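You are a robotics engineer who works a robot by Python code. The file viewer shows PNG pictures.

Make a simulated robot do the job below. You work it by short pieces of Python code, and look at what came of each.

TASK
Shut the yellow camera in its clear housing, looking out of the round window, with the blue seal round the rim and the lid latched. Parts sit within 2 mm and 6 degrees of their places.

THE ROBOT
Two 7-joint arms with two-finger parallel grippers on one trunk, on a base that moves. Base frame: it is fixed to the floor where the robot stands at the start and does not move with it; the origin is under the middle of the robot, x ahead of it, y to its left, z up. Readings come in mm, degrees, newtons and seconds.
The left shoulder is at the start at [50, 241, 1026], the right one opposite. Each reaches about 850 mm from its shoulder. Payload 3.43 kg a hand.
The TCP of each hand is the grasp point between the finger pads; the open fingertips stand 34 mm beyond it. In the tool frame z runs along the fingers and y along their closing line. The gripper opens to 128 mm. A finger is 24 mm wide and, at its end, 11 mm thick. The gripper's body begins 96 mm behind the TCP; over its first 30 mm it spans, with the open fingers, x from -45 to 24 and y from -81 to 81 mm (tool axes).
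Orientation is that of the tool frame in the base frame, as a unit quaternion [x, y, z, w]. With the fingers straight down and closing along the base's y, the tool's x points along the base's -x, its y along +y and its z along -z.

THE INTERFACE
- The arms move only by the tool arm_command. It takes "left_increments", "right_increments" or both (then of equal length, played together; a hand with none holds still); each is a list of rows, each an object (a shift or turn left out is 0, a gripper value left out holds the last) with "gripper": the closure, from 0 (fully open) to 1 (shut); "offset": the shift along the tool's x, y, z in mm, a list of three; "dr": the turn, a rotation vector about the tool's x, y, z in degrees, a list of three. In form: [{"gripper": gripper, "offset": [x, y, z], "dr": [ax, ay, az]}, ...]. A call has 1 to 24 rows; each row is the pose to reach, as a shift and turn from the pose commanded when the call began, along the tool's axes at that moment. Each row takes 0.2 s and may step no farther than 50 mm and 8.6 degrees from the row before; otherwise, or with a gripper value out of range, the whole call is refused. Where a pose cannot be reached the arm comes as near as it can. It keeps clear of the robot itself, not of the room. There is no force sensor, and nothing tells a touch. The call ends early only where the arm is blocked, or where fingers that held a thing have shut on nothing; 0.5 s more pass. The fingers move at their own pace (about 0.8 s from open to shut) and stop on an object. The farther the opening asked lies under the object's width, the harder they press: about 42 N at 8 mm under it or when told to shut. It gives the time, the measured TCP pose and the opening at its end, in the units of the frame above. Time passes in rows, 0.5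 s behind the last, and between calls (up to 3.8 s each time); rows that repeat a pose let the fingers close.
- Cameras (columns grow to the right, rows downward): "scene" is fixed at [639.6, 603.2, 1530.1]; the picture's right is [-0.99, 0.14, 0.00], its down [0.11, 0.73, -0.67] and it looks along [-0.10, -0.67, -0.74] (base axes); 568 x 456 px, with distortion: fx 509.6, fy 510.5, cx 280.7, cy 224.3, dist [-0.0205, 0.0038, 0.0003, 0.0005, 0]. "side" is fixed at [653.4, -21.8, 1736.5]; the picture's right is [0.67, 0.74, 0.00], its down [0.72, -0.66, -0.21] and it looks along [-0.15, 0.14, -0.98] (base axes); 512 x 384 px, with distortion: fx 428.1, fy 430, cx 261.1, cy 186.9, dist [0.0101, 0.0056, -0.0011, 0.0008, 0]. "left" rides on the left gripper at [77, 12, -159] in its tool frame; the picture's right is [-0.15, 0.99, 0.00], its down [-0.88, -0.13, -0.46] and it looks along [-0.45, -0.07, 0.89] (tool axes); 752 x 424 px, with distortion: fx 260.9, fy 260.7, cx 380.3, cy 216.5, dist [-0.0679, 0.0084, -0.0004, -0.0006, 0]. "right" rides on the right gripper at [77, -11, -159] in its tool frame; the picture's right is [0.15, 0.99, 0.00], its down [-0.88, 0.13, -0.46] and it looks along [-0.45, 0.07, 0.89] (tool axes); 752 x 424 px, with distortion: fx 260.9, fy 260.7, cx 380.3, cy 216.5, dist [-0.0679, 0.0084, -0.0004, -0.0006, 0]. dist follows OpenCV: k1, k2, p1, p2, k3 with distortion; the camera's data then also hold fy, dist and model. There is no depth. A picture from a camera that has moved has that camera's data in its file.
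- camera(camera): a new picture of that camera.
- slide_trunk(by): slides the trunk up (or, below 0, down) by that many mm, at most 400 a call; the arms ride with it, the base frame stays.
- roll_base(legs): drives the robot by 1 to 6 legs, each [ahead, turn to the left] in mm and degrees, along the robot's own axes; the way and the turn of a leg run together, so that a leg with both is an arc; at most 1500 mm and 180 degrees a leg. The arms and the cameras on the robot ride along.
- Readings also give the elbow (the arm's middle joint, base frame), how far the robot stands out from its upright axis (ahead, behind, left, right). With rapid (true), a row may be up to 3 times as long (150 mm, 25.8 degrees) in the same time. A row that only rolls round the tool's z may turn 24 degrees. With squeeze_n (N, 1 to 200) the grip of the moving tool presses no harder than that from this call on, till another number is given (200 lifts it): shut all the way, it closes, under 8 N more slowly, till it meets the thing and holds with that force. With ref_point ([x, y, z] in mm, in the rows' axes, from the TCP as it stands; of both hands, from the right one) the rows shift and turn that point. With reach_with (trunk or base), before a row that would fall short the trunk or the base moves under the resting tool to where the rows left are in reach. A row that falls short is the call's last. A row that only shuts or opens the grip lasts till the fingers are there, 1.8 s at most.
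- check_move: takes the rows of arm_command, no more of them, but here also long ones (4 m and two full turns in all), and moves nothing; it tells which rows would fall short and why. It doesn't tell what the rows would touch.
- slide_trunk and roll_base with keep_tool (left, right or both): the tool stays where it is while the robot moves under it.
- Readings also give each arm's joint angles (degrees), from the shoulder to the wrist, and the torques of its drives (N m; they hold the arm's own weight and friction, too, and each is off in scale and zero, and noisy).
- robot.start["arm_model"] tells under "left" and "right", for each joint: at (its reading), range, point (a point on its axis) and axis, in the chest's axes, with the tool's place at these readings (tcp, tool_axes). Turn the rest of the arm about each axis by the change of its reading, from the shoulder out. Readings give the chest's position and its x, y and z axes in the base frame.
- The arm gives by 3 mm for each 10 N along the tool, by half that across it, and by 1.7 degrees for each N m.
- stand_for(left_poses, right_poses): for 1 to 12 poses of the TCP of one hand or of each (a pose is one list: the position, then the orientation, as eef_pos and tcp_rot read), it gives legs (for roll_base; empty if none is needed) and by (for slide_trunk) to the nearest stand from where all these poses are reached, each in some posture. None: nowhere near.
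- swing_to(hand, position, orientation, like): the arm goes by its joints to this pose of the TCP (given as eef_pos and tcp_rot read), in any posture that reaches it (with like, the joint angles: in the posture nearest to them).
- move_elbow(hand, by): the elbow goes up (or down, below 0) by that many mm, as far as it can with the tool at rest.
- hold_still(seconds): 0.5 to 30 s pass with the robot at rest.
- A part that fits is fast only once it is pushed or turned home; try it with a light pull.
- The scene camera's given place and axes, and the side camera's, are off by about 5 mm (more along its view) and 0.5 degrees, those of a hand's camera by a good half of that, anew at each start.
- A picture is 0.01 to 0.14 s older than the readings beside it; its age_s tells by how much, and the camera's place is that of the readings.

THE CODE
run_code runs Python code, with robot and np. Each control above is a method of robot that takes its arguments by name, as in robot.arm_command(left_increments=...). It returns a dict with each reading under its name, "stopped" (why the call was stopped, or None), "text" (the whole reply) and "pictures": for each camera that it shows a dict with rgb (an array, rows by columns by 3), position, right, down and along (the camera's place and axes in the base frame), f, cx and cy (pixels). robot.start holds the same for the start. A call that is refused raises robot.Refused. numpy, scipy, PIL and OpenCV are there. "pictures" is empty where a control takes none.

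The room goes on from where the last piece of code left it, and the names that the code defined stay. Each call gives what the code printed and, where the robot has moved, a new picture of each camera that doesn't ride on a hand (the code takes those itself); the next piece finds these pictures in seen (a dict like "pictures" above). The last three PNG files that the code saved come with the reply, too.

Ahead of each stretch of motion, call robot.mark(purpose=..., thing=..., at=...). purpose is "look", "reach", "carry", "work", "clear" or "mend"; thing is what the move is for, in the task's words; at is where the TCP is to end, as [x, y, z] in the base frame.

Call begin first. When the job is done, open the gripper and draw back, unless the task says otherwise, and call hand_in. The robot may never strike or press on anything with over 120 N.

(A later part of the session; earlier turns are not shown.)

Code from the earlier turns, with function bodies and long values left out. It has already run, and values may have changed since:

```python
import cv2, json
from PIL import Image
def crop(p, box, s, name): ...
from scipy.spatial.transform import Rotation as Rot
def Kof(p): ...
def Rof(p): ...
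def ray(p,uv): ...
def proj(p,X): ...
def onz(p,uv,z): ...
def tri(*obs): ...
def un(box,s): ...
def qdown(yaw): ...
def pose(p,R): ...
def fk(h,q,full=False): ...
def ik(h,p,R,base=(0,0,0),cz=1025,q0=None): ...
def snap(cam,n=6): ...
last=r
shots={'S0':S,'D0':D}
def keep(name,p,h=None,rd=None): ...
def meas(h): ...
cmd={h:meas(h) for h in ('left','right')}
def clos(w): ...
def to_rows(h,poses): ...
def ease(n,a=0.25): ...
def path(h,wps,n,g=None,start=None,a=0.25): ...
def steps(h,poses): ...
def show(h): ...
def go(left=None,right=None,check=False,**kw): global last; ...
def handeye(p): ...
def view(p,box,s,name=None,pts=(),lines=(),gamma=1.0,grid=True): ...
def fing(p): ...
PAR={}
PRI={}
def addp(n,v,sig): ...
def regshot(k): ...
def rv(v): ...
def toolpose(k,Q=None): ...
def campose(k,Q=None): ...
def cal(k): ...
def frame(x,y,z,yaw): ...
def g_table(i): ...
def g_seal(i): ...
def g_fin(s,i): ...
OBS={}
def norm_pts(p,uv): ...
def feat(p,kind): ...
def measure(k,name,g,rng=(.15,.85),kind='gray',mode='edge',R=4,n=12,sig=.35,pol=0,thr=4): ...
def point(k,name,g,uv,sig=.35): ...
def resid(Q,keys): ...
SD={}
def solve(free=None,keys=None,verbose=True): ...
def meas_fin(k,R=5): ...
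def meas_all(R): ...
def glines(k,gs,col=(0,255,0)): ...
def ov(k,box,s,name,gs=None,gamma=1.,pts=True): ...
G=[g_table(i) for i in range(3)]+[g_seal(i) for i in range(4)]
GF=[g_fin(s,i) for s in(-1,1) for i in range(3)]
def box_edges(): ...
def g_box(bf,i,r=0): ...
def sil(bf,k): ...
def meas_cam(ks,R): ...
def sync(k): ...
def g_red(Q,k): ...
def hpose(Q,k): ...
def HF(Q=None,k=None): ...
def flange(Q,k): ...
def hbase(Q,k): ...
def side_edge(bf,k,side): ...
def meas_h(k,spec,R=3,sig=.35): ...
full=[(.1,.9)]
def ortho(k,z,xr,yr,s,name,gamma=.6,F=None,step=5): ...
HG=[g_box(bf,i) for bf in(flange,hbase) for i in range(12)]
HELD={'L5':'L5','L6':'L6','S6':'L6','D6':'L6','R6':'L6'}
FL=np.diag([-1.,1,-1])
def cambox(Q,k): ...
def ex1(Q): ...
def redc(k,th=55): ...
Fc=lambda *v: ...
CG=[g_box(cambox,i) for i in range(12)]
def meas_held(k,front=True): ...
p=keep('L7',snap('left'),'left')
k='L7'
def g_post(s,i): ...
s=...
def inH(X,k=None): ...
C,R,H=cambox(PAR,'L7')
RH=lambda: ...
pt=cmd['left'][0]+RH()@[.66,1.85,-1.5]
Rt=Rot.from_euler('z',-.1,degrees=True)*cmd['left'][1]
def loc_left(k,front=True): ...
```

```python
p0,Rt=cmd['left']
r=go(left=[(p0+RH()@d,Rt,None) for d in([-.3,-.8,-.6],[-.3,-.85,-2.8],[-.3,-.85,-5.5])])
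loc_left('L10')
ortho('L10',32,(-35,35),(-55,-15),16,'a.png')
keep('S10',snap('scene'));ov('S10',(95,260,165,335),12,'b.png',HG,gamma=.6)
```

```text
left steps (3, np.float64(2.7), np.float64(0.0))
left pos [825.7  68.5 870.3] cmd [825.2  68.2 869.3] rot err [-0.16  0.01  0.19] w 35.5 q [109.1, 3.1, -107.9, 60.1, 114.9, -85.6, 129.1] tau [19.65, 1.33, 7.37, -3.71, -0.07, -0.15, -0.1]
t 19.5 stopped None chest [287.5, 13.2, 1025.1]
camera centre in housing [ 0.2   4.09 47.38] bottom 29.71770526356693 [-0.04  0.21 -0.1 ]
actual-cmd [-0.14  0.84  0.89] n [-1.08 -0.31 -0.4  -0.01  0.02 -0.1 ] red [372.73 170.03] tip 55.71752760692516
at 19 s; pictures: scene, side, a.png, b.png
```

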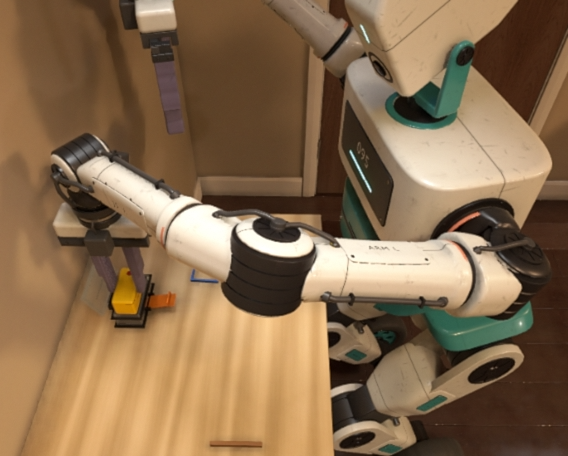

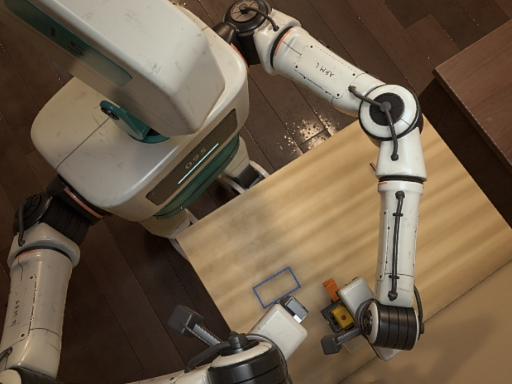

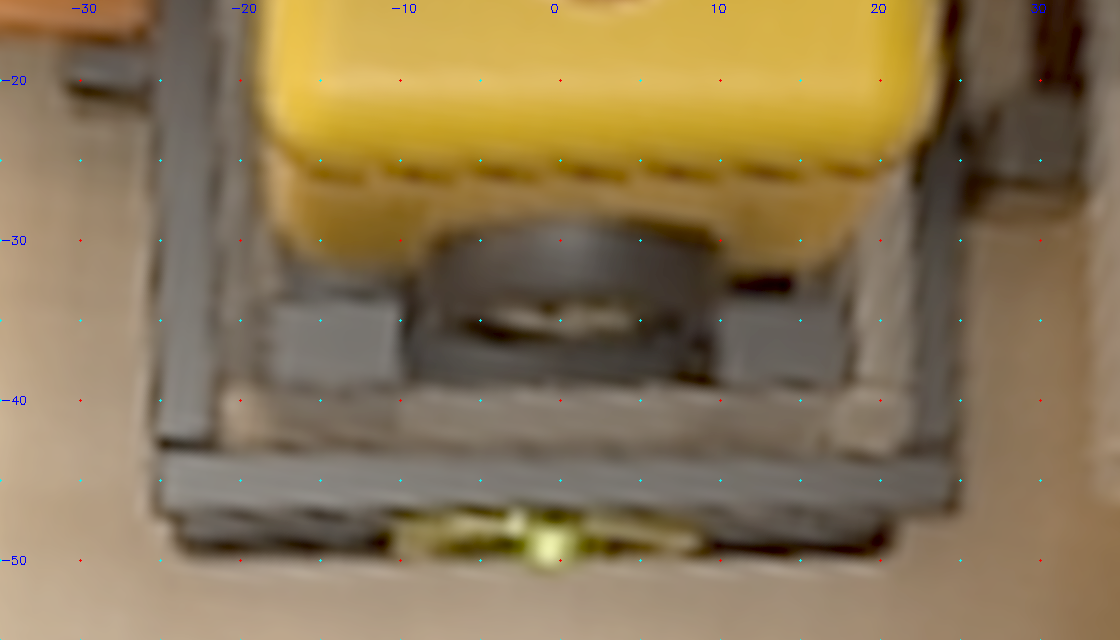

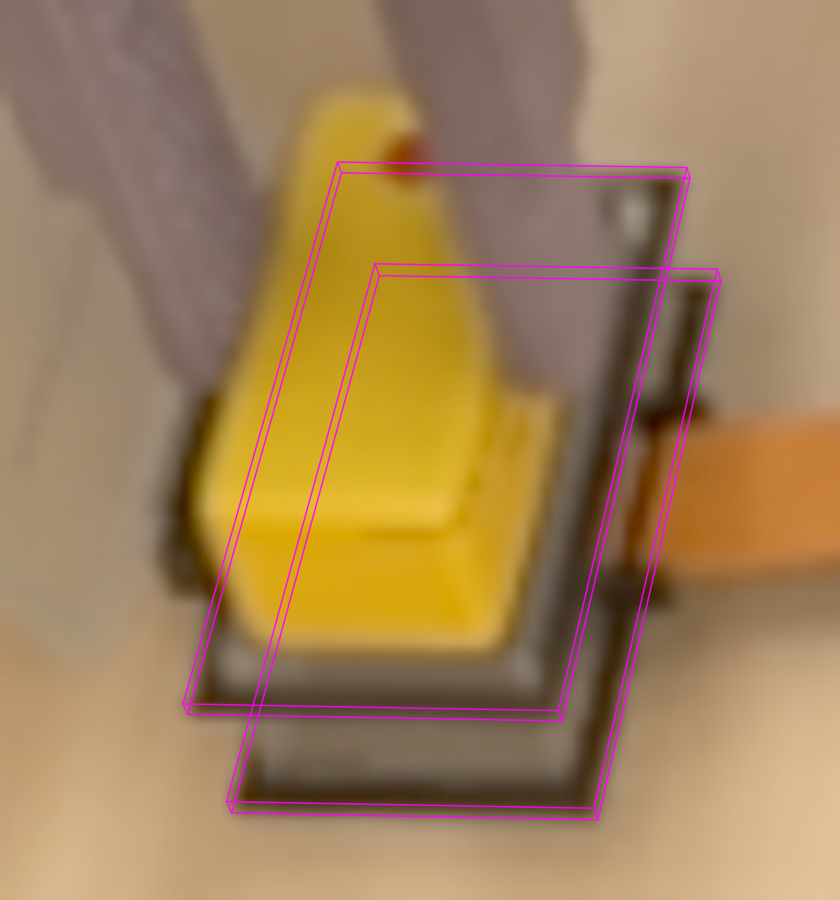

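```python
def enh(k,box,s,name,lines=(),pts=()):
    p=dict(shots[k]);im=p['rgb'].astype(float);bl=cv2.GaussianBlur(im,(0,0),8)
    p['rgb']=np.clip(150*(1+2.2*(im-bl)/(bl.mean(2,keepdims=True)+15)),0,255).astype(np.uint8)
    view(p,box,s,name,lines=lines,pts=pts)
enh('L6',(220,0,350,170),7,'a.png');enh('L7',(230,120,360,260),8,'b.png')
print(inH(cal('L6')['position']),inH(cal('L7')['position']))
```

```text
[-21.62  11.17 265.31] [-13.39 -75.05 250.73]
at 19 s; pictures: a.png, b.png
```

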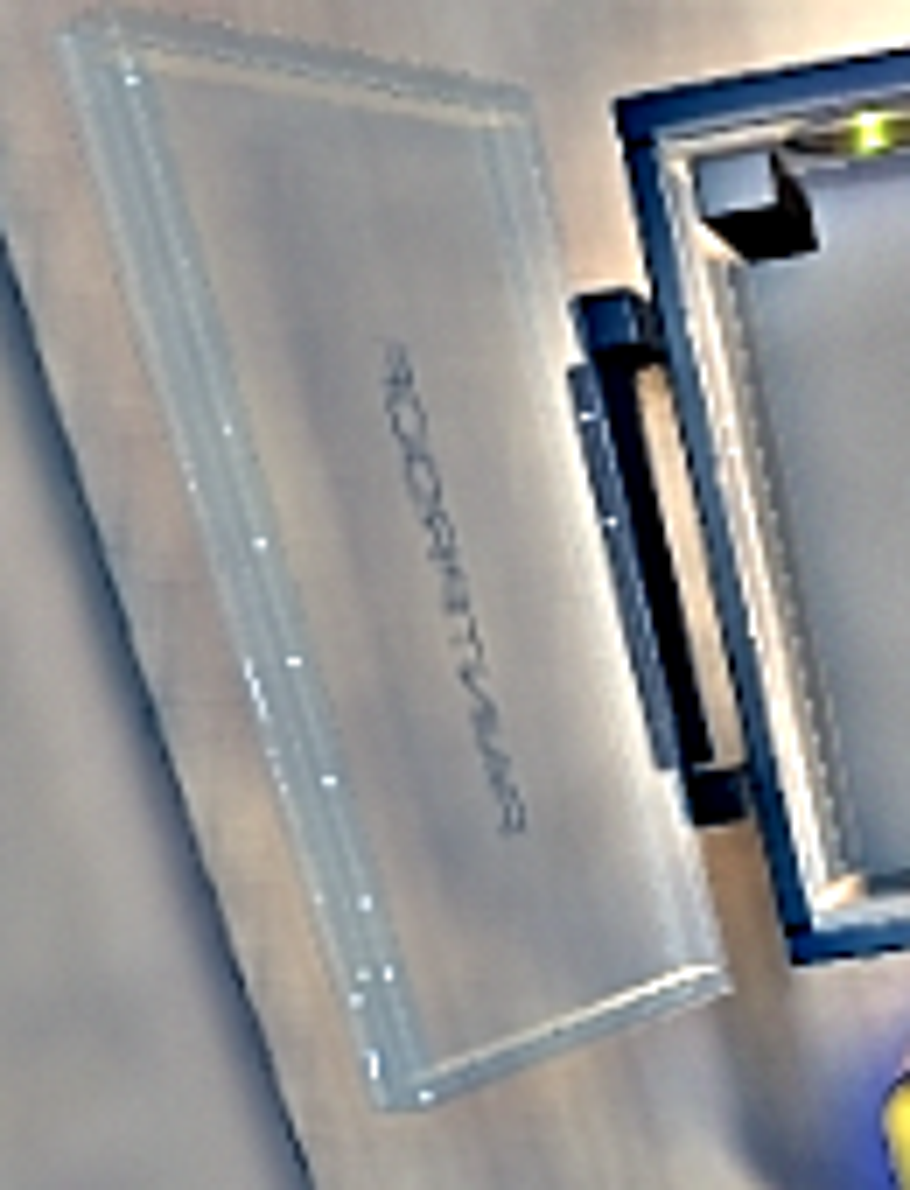

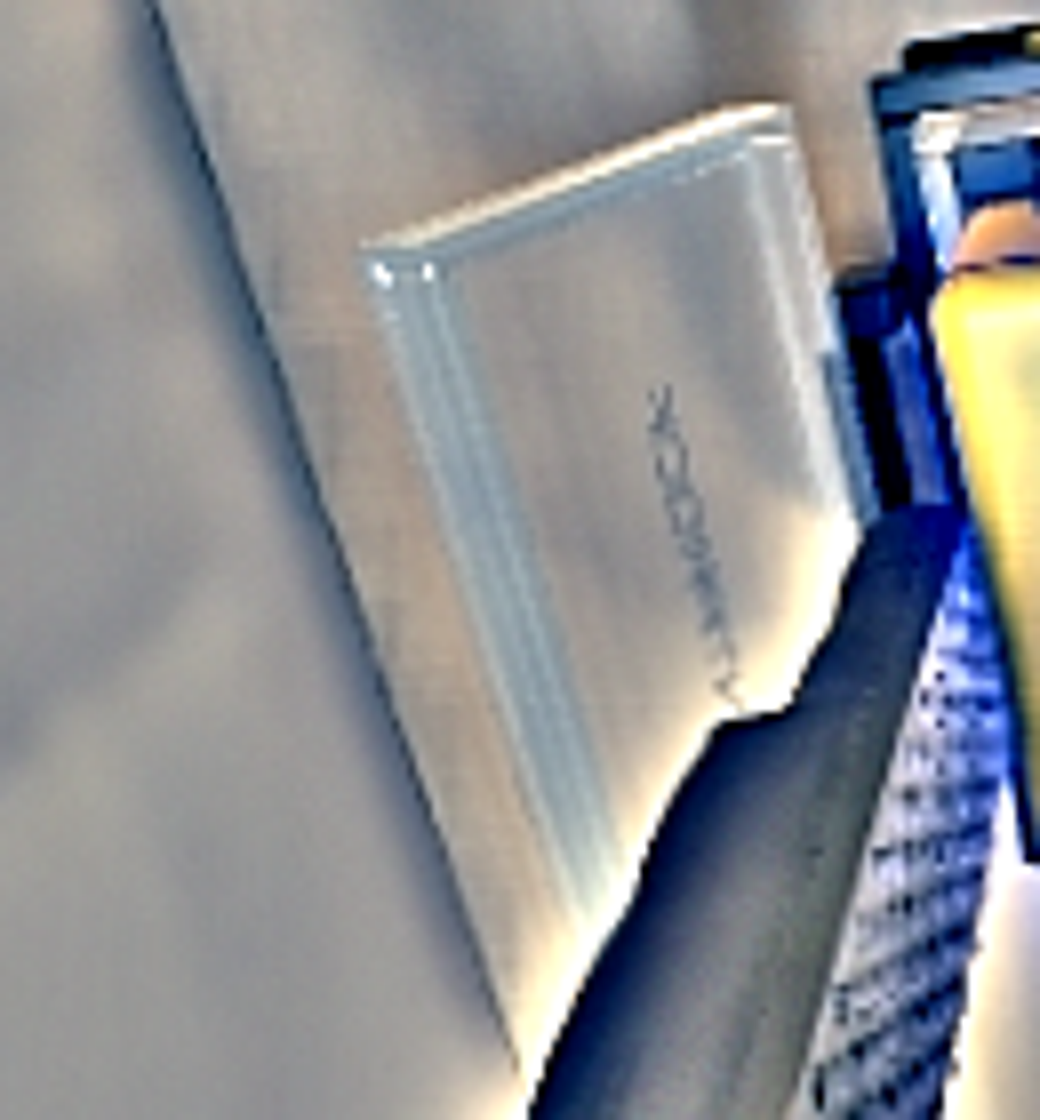

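```python
def triH(*obs):
    X,e=tri(*[(cal(k),uv) for k,uv in obs]);return inH(X).round(1),e
a=un((220,0),7);b=un((230,120),8)
print('lid low -y',triH(('L6',a(530,88)),('L7',b(786,103))))
print('lid top outer -y',triH(('L6',a(55,30)),('L7',b(357,247))))
print('lid top inner -y',triH(('L6',a(105,10)),('L7',b(408,250))))
print('post top',triH(('L6',a(602,297)),('L7',b(858,289))))
print('bar end',triH(('L6',a(570,368)),('L7',b(818,357))))
def onY(k,uv,y):
    o,d=ray(cal(k),uv);o2=inH(o,k);d2=inH(o+d,k)-o2;return (o2+d2*(y-o2[1])/d2[1]).round(1)
def onZ(k,uv,z):
    o,d=ray(cal(k),uv);o2=inH(o,k);d2=inH(o+d,k)-o2;return (o2+d2*(z-o2[2])/d2[2]).round(1)
for z in (35,40,45): print(z,onZ('L6',a(530,88),z),onZ('L6',a(733,993),z),onZ('L6',a(634,365),z),onZ('L6',a(570,368),z))
a=un((280,10),7);b=un((290,100),7);s_=un((75,245),10)
print('latch tip -y',triH(('L6',a(1115,257)),('L7',b(1166,368)),('S0',s_(1012,484))))
print('latch tip +y',triH(('L6',a(1127,486)),('L7',b(1169,551)),('S0',s_(998,603))))
print('hook -y',triH(('L6',a(1033,259)),('L7',b(1096,393)),('S0',s_(948,460))))
print('hook +y',triH(('L6',a(1046,497)),('L7',b(1102,579)),('S0',s_(930,580))))
print('lug -y',triH(('L6',a(745,288)),('L7',b(825,380)),('S0',s_(765,482))))
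print('root',triH(('L6',a(728,320)),('S0',s_(752,500))),triH(('L6',a(755,537)),('S0',s_(730,620))))
print('wall',[onZ('L6',un((220,0),7)(*u),0) for u in[(0,235),(315,1185)]])
```

```text
lid low -y (array([ 32.6, -47.2,  36.9]), [0.1, 0.1])
lid top outer -y (array([ 60.8, -47. ,  80.9]), [0.1, 0.1])
lid top inner -y (array([ 55.1, -46.7,  83.9]), [0.2, 0.2])
post top (array([ 29.9, -27.4,  35.6]), [0.1, 0.1])
bar end (array([ 35.1, -21.2,  36.4]), [0.1, 0.1])
35 [ 33.  -47.6  35. ] [32.6 48.1 35. ] [ 28.2 -20.6  35. ] [ 35.3 -21.4  35. ]
40 [ 31.8 -46.3  40. ] [31.5 47.3 40. ] [ 27.2 -19.9  40. ] [ 34.1 -20.7  40. ]
45 [ 30.6 -45.1  45. ] [30.3 46.5 45. ] [ 26.1 -19.2  45. ] [ 32.8 -20.   45. ]
latch tip -y (array([-73.1, -12.2,  18.9]), [0.1, 0.1, 0.0])
latch tip +y (array([-73.8,  12.4,  18.2]), [0.4, 0.4, 0.8])
hook -y (array([-62.7, -12.4,  25.6]), [0.2, 0.2, 0.3])
hook +y (array([-63.1,  12.4,  25. ]), [0.6, 0.4, 0.9])
lug -y (array([-29.5, -15.1,  14.8]), [0.6, 0.7, 1.1])
root (array([-27.3, -11.6,  14.2]), [0.5, 0.5]) (array([-27.6,  12.6,  12.8]), [0.3, 0.3])
wall [array([111.6, -53. ,   0. ]), array([110.4,  72.3,   0. ])]
at 19 s; pictures: none, as the robot has not moved
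```

```python
p0,Rt=cmd['left']
r=go(left=[(p0+RH()@d,Rt,None) for d in([-.1,-.6,-2.5],[-.2,-.7,-6])])
if meas('left')[0][2]-cmd['left'][0][2]<2.6 and last['left_joint torques'][0]>17.5:
    r=go(left=[(p0+RH()@[-.2,-.7,-d],Rt,None) for d in(11,17,20.2)])
loc_left('L11')
view(shots['L11'],(290,100,470,260),6,'a.png',gamma=.6)
keep('S11',snap('scene'));ov('S11',(95,260,165,335),12,'b.png',HG,gamma=.6)
```

```text
left steps (2, np.float64(3.5), np.float64(0.0))
left pos [823.6  69.  866.1] cmd [824.9  67.6 863.3] rot err [-0.07  0.09  0.19] w 35.5 q [108.5, 2.9, -108.1, 60.2, 114.5, -85.1, 129.3] tau [19.76, 0.97, 7.97, -3.3, -0.01, 0.13, 0.01]
t 20.3 stopped None chest [287.4, 13.2, 1025.1]
camera centre in housing [ 0.22  2.91 41.71] bottom 24.04832679133222 [-0.05  0.09 -0.03]
actual-cmd [-0.01  0.24  1.22] n [ 0.8  -0.98 -1.24 -0.01 -0.11 -0.07] red [372.73 170.02] tip 50.04527619288331
at 20 s; pictures: scene, side, a.png, b.png
```

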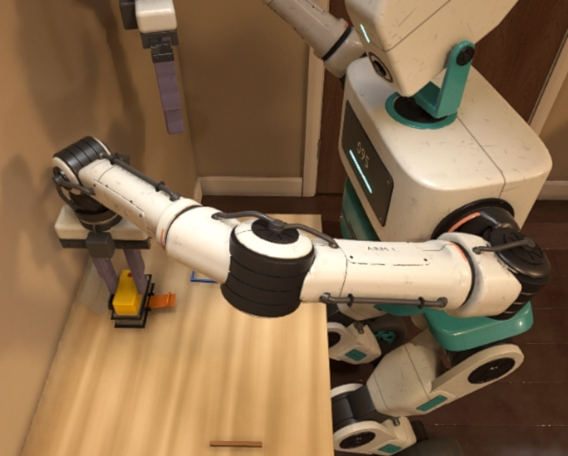

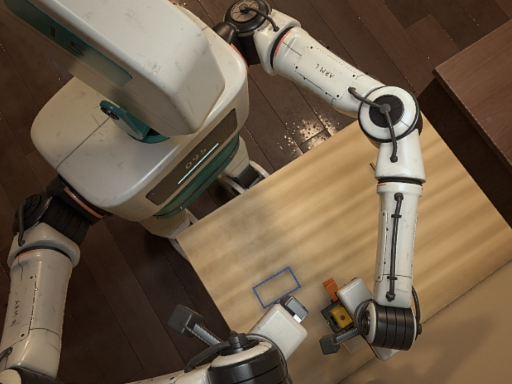

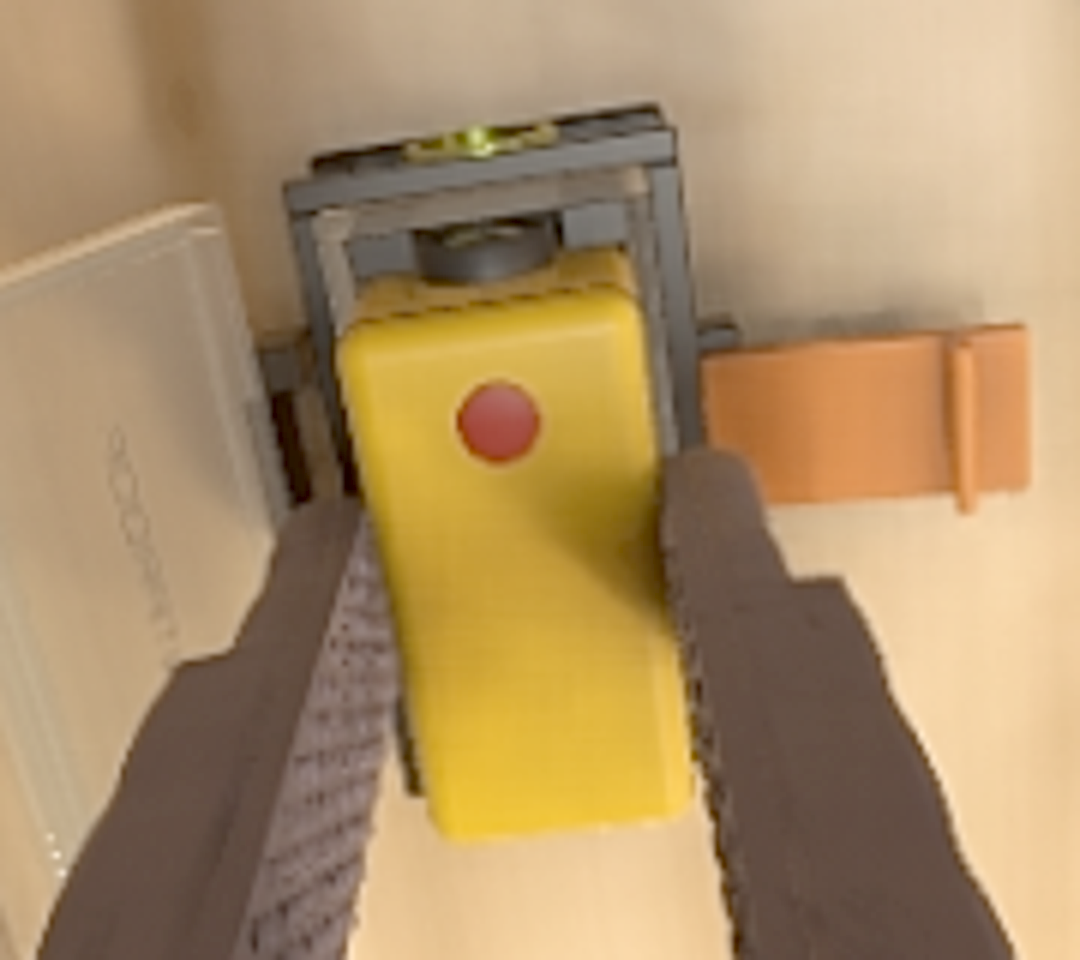

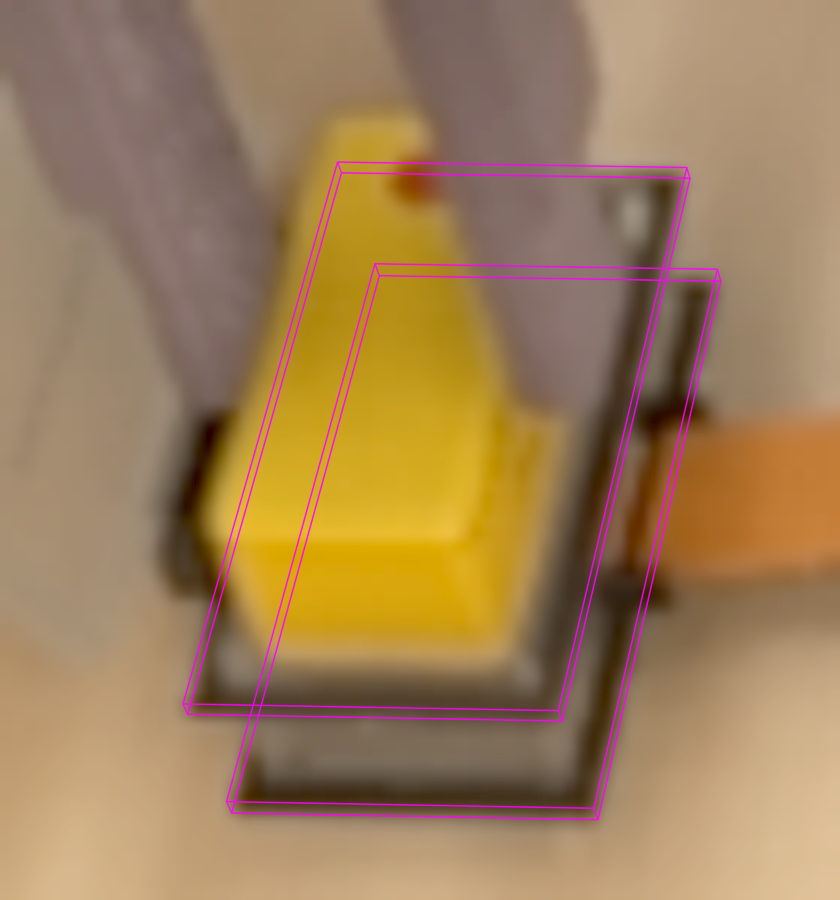

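```python
p0,Rt=cmd['left']
r=go(left=[(p0+RH()@[-.2,0,-d],Rt,None) for d in(4.5,11,14.5)])
print('tip',inH(meas('left')[0])[2]-34)
robot.mark(purpose='clear',thing='yellow camera',at=[705,270,915])
r=go(left=[(cmd['left'][0],Rt,40)])
keep('L12',snap('left'),'left');regshot('L12')
view(shots['L12'],(290,100,470,260),6,'a.png',gamma=.6)
keep('S12',snap('scene'));ov('S12',(95,260,165,335),12,'b.png',HG,gamma=.6)
```

```text
left steps (3, np.float64(6.5), np.float64(0.0))
left pos [822.7  68.  850.8] cmd [824.7  67.6 848.8] rot err [-0.16  0.01  0.19] w 35.5 q [107.2, 3.5, -108.5, 61.7, 113.4, -83.5, 130.2] tau [20.2, 1.01, 7.81, -2.73, 0.06, -0.1, 0.0]
t 21.3 stopped None chest [287.5, 13.2, 1025.1]
tip 36.293934756018075
left steps (1, np.float64(0.0), np.float64(0.0))
left pos [822.7  68.3 851.2] cmd [824.7  67.6 848.8] rot err [-0.09 -0.07  0.35] w 39.3 q [107.3, 3.5, -108.4, 61.8, 113.4, -83.5, 130.2] tau [18.83, 0.3, 7.98, -3.53, 0.02, -0.13, -0.16]
t 22.6 stopped None chest [287.4, 13.2, 1025.1]
at 23 s; pictures: scene, side, a.png, b.png
```

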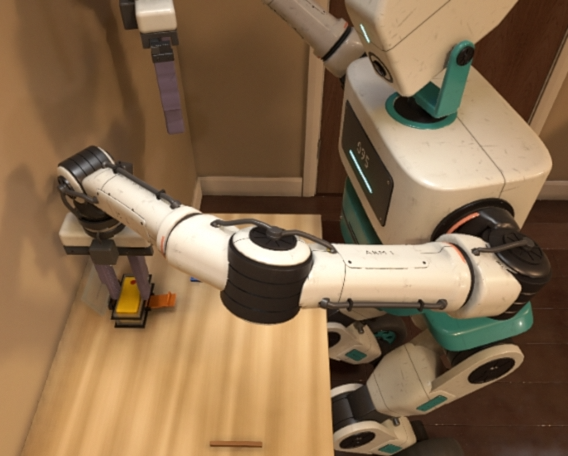

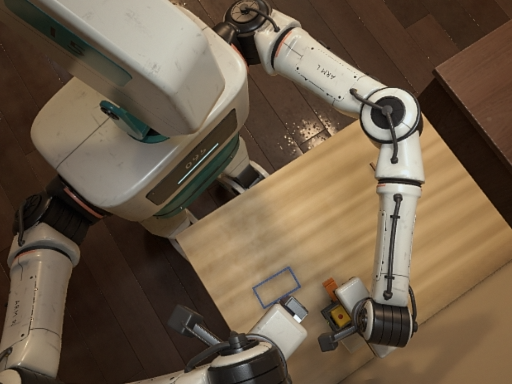

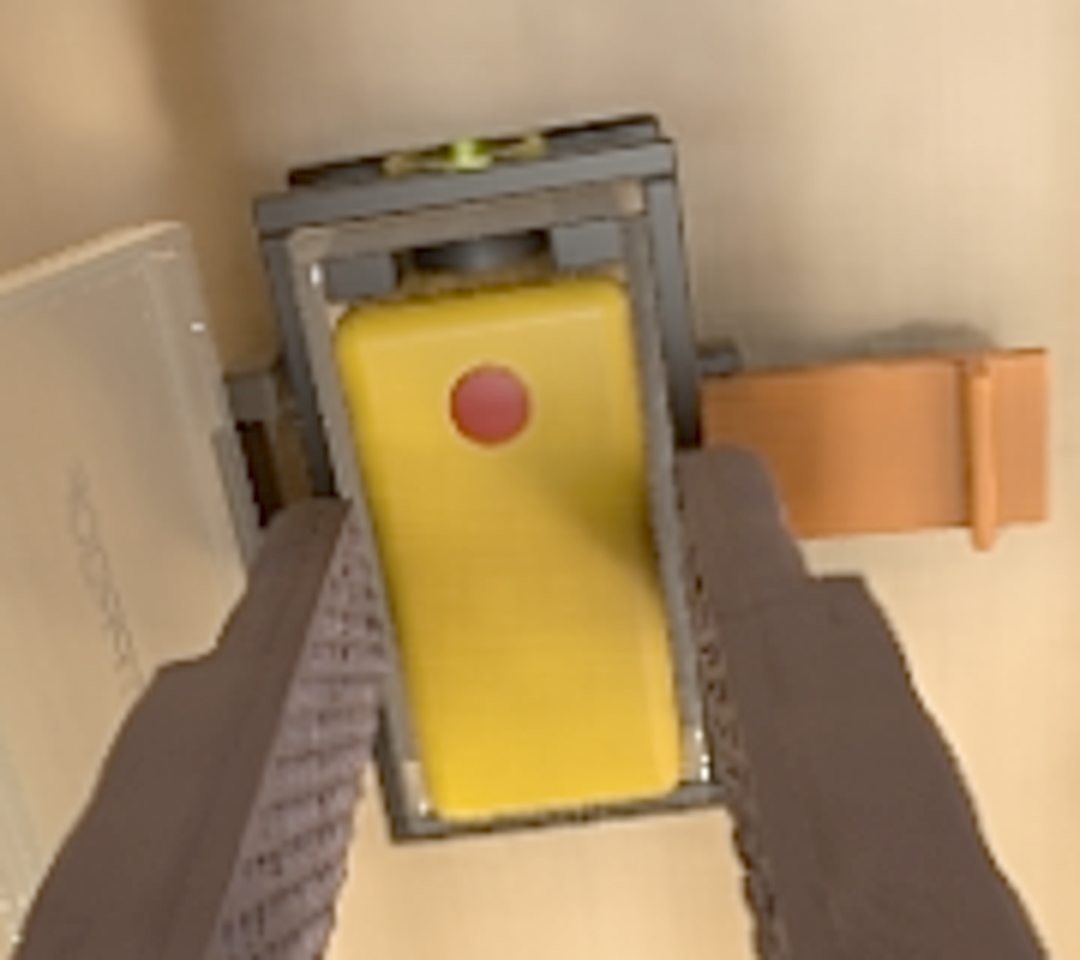

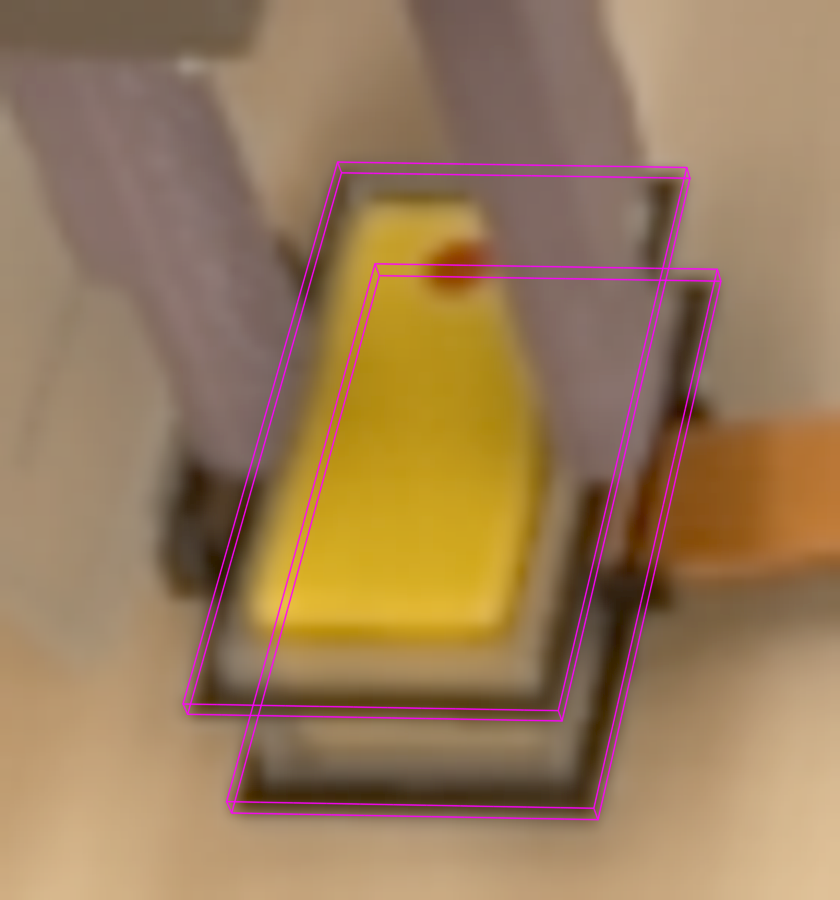

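```python
def ori(a=0,b=0,roll=0):
    return Rot.from_euler('ZYXZ',[PAR['hou'][2],-a,-b,roll],degrees=True)*qdown(0)
p0,Rt=cmd['left']
n=18
pl=path('left',[(p0+[-1.5,1,30],Rt),([790,130,915],ori(7,9,62)),([705,270,915],ori(22,28))],n,a=.2)
pl=[(p,R,(0 if i>=7 else None)) for i,(p,R,g) in enumerate(pl)]
s=PAR['seal'];print(s)
pr=path('right',[([s[0],s[1],838],qdown(s[2]))],n-4,g=112,a=.35)
pr=[(cmd['right'][0],cmd['right'][1],None)]*4+pr
print(ik('left',pl[-1][0],pl[-1][1],(287,13,5)))
go(left=pl,right=pr,check=True)
robot.mark(purpose='reach',thing='blue seal',at=[float(s[0]),float(s[1]),815.5])
r=go(left=pl,right=pr)
p=keep('R13',snap('right'),'right');regshot('R13');print(p['tcp_c'])
keep('L13',snap('left'),'left');regshot('L13');keep('S13',snap('scene'));keep('D13',snap('side'))
ov('R13',(0,0,752,330),2,'a.png',G+GF);view(p,(280,110,480,270),6,'b.png');Image.fromarray(shots['L13']['rgb']).save('c.png')
```

```text
Traceback (most recent call last):
  File "code29", line 6, in <module>
    pl=path('left',[(p0+[-1.5,1,30],Rt),([790,130,915],ori(7,9,62)),([705,270,915],ori(22,28))],n,a=.2)
                                                       ~~~^^^^^^^^
  File "code29", line 3, in ori
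    return Rot.from_euler('ZYXZ',[PAR['hou'][2],-a,-b,roll],degrees=True)*qdown(0)
           ~~~~~~~~~~~~~~^^^^^^^^^^^^^^^^^^^^^^^^^^^^^^^^^^^^^^^^^^^^^^^^
ValueError: Expected axis specification to be a non-empty string of upto 3 characters, got ZYXZ
at 23 s; pictures: none, as the robot has not moved
```

```python
def ori(a=0,b=0,roll=0):
    return Rot.from_euler('ZYX',[PAR['hou'][2],-a,-b],degrees=True)*qdown(roll)
p0,Rt=cmd['left']
n=18
pl=path('left',[(p0+[-1.5,1,30],Rt),([790,130,915],ori(7,9,62)),([705,270,915],ori(22,28))],n,a=.2)
pl=[(p,R,(0 if i>=7 else None)) for i,(p,R,g) in enumerate(pl)]
s=PAR['seal'];print(s)
pr=path('right',[([s[0],s[1],838],qdown(s[2]))],n-4,g=112,a=.35)
pr=[(cmd['right'][0],cmd['right'][1],None)]*4+pr
print(ik('left',pl[-1][0],pl[-1][1],(287,13,5)))
go(left=pl,right=pr,check=True)
robot.mark(purpose='reach',thing='blue seal',at=[float(s[0]),float(s[1]),815.5])
r=go(left=pl,right=pr)
p=keep('R13',snap('right'),'right');regshot('R13');print(p['tcp_c'])
keep('L13',snap('left'),'left');regshot('L13');keep('S13',snap('scene'));keep('D13',snap('side'))
ov('R13',(0,0,752,330),2,'a.png',G+GF);view(p,(280,110,480,270),6,'b.png');Image.fromarray(shots['L13']['rgb']).save('c.png')
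```

```text
[692.32 -11.41 -11.91  23.83  44.73   3.11]
(array([ 85.,  71., -68., 114., 111., -74.,  24.]), 0.0, array([ 407.,  554., 1022.]))
left steps (18, np.float64(21.3), np.float64(7.3))
right steps (18, np.float64(29.7), np.float64(1.8))
every row is in reach
left steps (18, np.float64(21.3), np.float64(7.3))
right steps (18, np.float64(29.7), np.float64(1.8))
left pos [703.6 270.7 916.6] cmd [705. 270. 915.] rot err [ 0.1  -0.35  0.06] w 0.0 q [106.8, 72.7, -93.2, 114.3, 115.8, -68.1, 21.1] tau [10.76, -2.4, 9.39, -1.19, 0.18, 0.94, 0.02]
right pos [690.3 -10.6 837.7] cmd [692.3 -11.4 838. ] rot err [-0.11  0.01  0.2 ] w 111.7 q [116.4, 21.6, -111.0, 106.4, -68.7, 73.9, -86.0] tau [12.74, -0.47, 6.28, -1.95, -0.02, 0.12, 0.24]
t 26.5 stopped None chest [287.3, 13.2, 1024.7]
[690.09 -12.04 837.03]
at 27 s; pictures: scene, side, a.png, b.png, c.png
```

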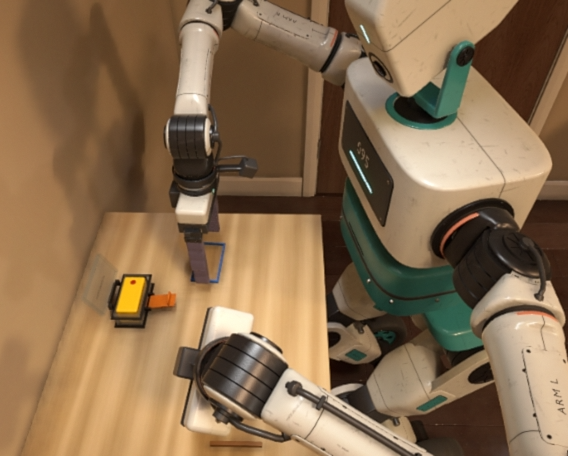

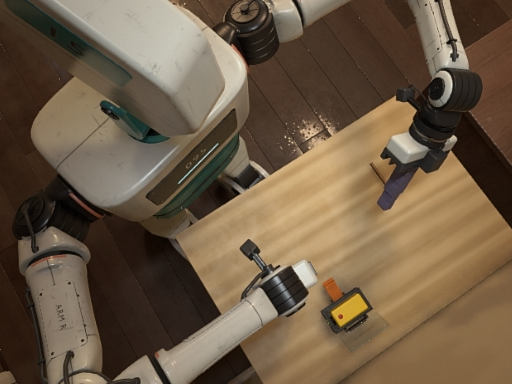

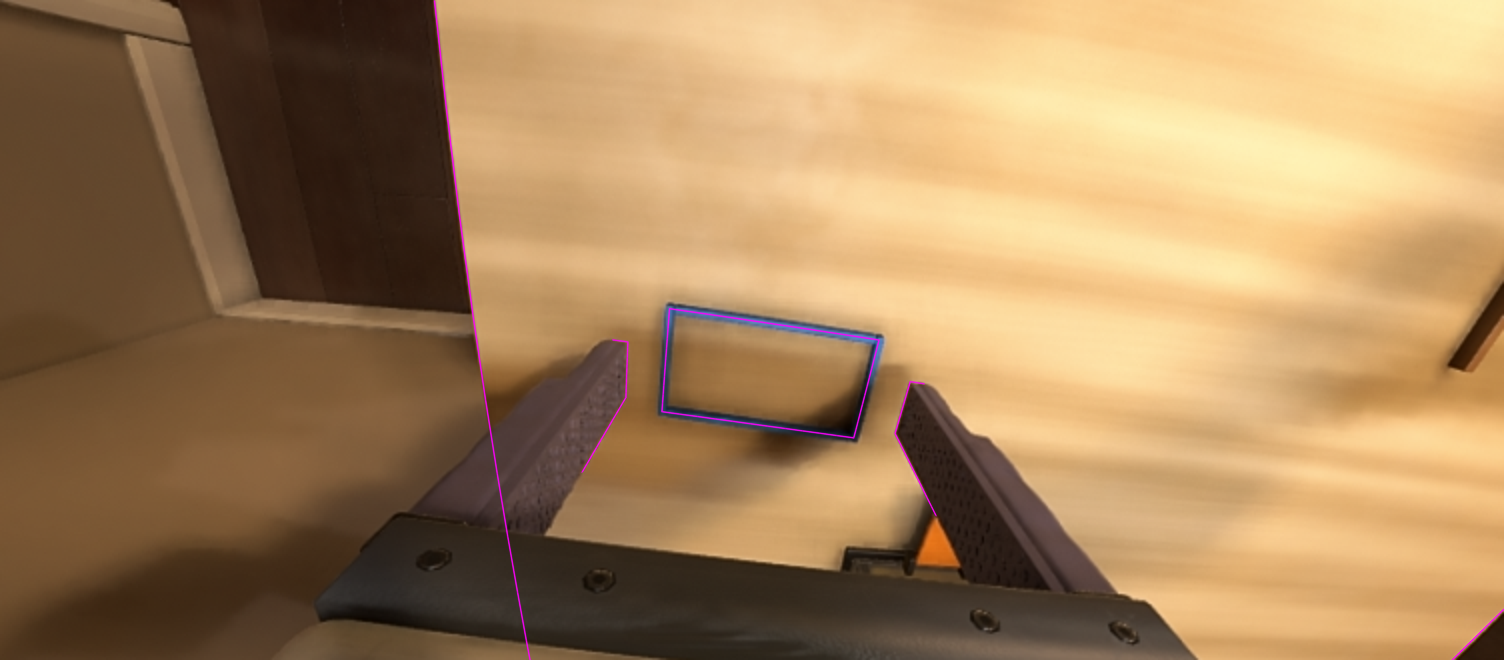

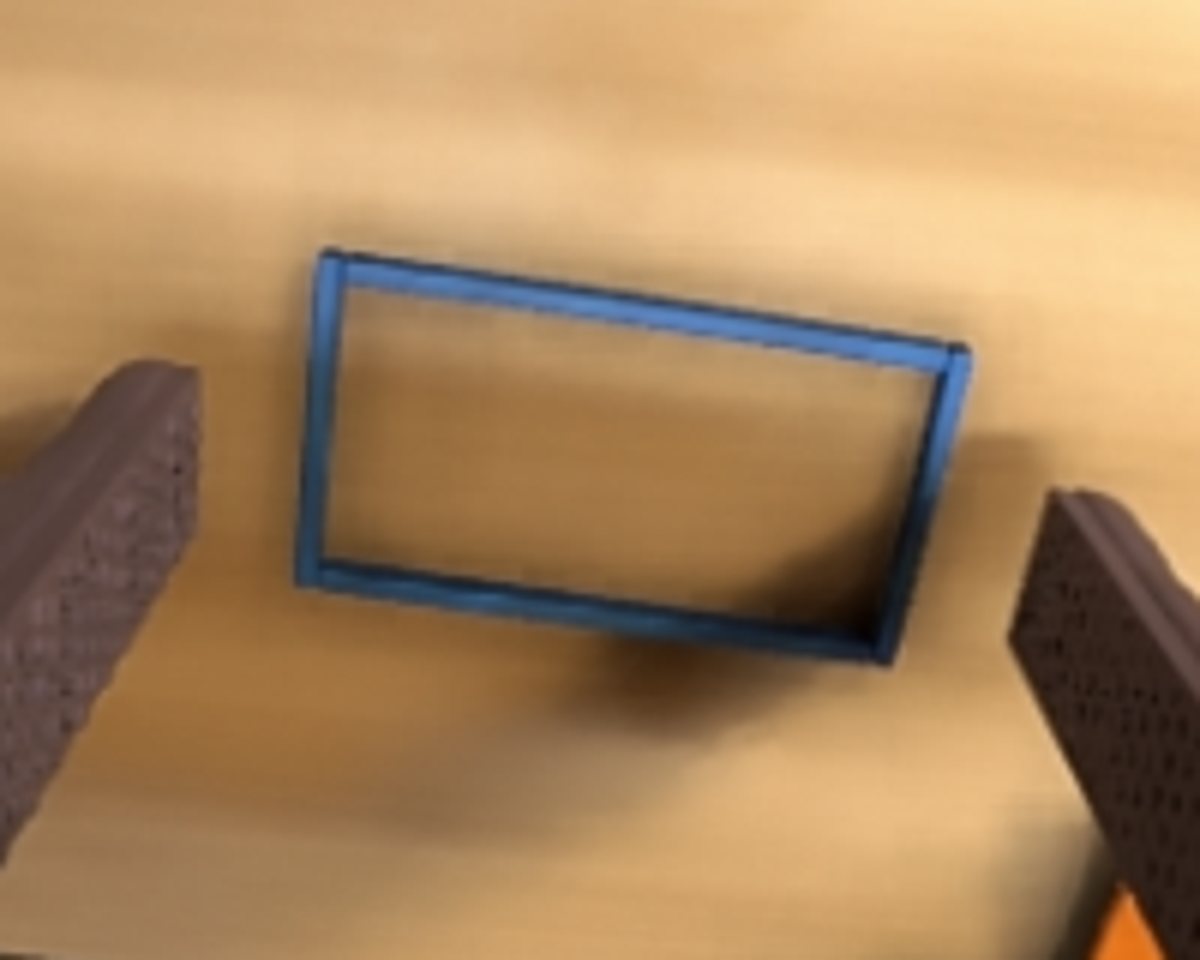

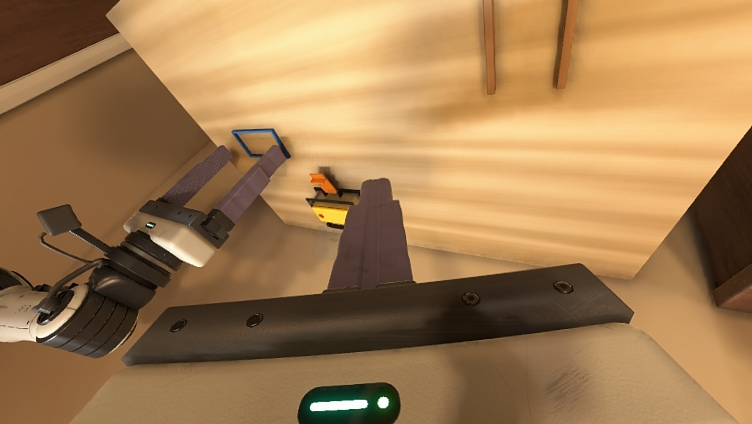

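```python
k='R13'
for i in range(4): measure(k,f'seal{i}',g_seal(i),kind='blue',mode='ridge',R=7,sig=.4,rng=(.2,.6))
measure(k,'tab1',g_table(1),rng=(.25,.55),R=4,n=20,sig=.4);meas_fin(k,3)
for i,rg in [(0,(.01,.04)),(1,(.02,.35)),(2,(.7,.95))]: measure('L13',f'tab{i}',g_table(i),rng=rg,R=4,n=20,sig=.4)
meas_h('L12',[(hbase,'-y',[(.04,.27),(.73,.96)]),(flange,'-x',[(.02,.28)]),(flange,'+x',[(.02,.2),(.85,.97)]),(flange,'+y',full)],2.5,.25)
meas_fin('L12',2.5)
for s_i in ['fin-10','fin10','fin-12','fin12']: OBS.pop(('L12',s_i),None)
addp('bar',[2,0.0],[1,.3]);PRI['seal']=(PRI['seal'][0],np.array([50,50,5,5,5,1.]))
SH={}
def sealpose(Q,k):
    s=Q['seal']
    if k in SH:
        T,A=toolpose(SH[k],Q);h=Q['sheld'];return T+A@h[:3],A@rv(h[3:])@FL
    return np.array([s[0],s[1],Q['table'][2]+s[5]]),rv([0,0,s[2]])
def sbar(j):
    def f(Q,k):
        C,R=sealpose(Q,k);s=Q['seal'];b=Q['bar'][0]
        off,H=[((-s[3],0,0),(b,s[4]+b,s[5])),((s[3],0,0),(b,s[4]+b,s[5])),((0,-s[4],0),(s[3]+b,b,s[5])),((0,s[4],0),(s[3]+b,b,s[5]))][j]
        return C+R@np.array(off),R,np.array(H)
    return f
def bar_sil(j,k): return [i for i in sil(sbar(j),k) if i//4==(1 if j<2 else 0)]
_feat=feat
def feat(p,kind):
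    if kind=='R': return p['rgb'][...,0].astype(float)
    return _feat(p,kind)
for kk in ['R13','L4']:
    for j in range(4):
        for i in bar_sil(j,kk): measure(kk,f'bar{j}_{i}',g_box(sbar(j),i),kind='R',R=2,n=8,sig=.35,rng=(.15,.6))
import time;t0=time.time();solve(verbose=False);print(time.time()-t0)
for n_ in ['table','seal','bar','hou','hdim','post','cright','nR13','fin']: print(n_,PAR[n_],SD[n_])
print('actual-cmd',toolpose('R13')[0]-cmd['right'][0],(Rot.from_matrix(toolpose('R13')[1])*cmd['right'][1].inv()).as_rotvec(degrees=True))
_cambox=cambox;SEATED={'L12','S13','D13','L13'}
def cambox(Q,k):
    if k in SEATED:
        c=Q['cam'];return HF(Q,k)(0,3,3+c[5]/2),rv([0,0,90+hpose(Q,k)[2]]),np.array([c[3],c[4],c[5]/2])
    return _cambox(Q,k)
print('button in housing',triH(*[(k,redc(k,40)) for k in['L12','S13','D13']]),'expected',inH(g_red(PAR,'L12')[0]))
SG=[g_box(sbar(j),i) for j in range(4) for i in range(12)]
ov('R13',(320,140,450,230),10,'a.png',SG)
ov('L13',(295,160,375,240),12,'b.png',HG+[g_box(cambox,i) for i in range(12)],gamma=.6)
view(shots['L13'],(295,160,375,240),12,'c.png',gamma=.6)
```

```text
14.217459440231323
table [ 459.98 -105.84  780.46   -8.72  636.53] [0.5  0.46 0.44 0.07 0.66]
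seal [692.42 -11.05 -11.96  23.83  44.67   3.08] [0.24 0.21 0.13 0.04 0.07 0.14]
bar [1.52 0.  ] [0.09 0.3 ]
hou [824.37  66.86  -8.89] [0.19 0.2  0.1 ]
hdim [26.04 46.83 28.63  2.71  3.  ] [0.08 0.14 0.54 0.64 0.7 ]
post [ 10.    18.6  -33.73 -39.9   31.98] [1.   0.12 0.17 0.15 0.66]
cright [-2.75 -1.11 -2.94 -0.04  0.01  0.03] [0.25 0.32 0.49 0.07 0.06 0.06]
nR13 [ 0.1   0.14  0.31  0.01 -0.02  0.  ] [0.25 0.23 0.35 0.08 0.08 0.08]
fin [ 0.63 11.81 33.93] [0.11 0.09 0.28]
actual-cmd [-2.02  0.22 -0.33] [-0.1  -0.02  0.21]
Traceback (most recent call last):
  File "code31", line 38, in <module>
    print('button in housing',triH(*[(k,redc(k,40)) for k in['L12','S13','D13']]),'expected',inH(g_red(PAR,'L12')[0]))
                                        ~~~~^^^^^^
  File "code18", line 21, in redc
    n,lab,st,ce=cv2.connectedComponentsWithStats(m.astype(np.uint8));i=1+st[1:,4].argmax()
                                                                         ~~~~~~~~~~~~~~~^^
ValueError: attempt to get argmax of an empty sequence
at 27 s; pictures: none, as the robot has not moved
```

```python
def redc2(k):
    p=cal(k);u=proj(p,g_red(PAR,k))[0].round().astype(int);n=4 if k[0] in 'SD' else 9
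    im=p['rgb'][u[1]-n:u[1]+n+1,u[0]-n:u[0]+n+1].astype(float);G=im[...,1]/im[...,0]
    w=np.clip((np.percentile(G,80)-G)/(np.percentile(G,80)-G.min())-.25,0,.5);yy,xx=np.mgrid[-n:n+1,-n:n+1]
    return u+[(w*xx).sum()/w.sum(),(w*yy).sum()/w.sum()]
print('button in housing',triH(*[(k,redc2(k)) for k in['L12','S13','D13']]),'expected',inH(g_red(PAR,'L12')[0]))
print('button on table',triH(*[(k,redc2(k)) for k in['L2','S0','D0']]))
SG=[g_box(sbar(j),i) for j in range(4) for i in range(12)]
ov('R13',(320,140,450,230),10,'a.png',SG)
ov('L13',(295,160,375,240),12,'b.png',HG+[g_box(cambox,i) for i in range(12)],gamma=.6)
view(shots['L13'],(220,115,375,240),8,'c.png',gamma=.6)
```

```text
button in housing (array([  0.1, -19.8,  39.4]), [0.4, 0.4, 0.5]) expected [  0.   -19.96  38.83]
button on table (array([-139.9,  177.8,   35.9]), [0.3, 0.1, 0.2])
at 27 s; pictures: a.png, b.png, c.png
```

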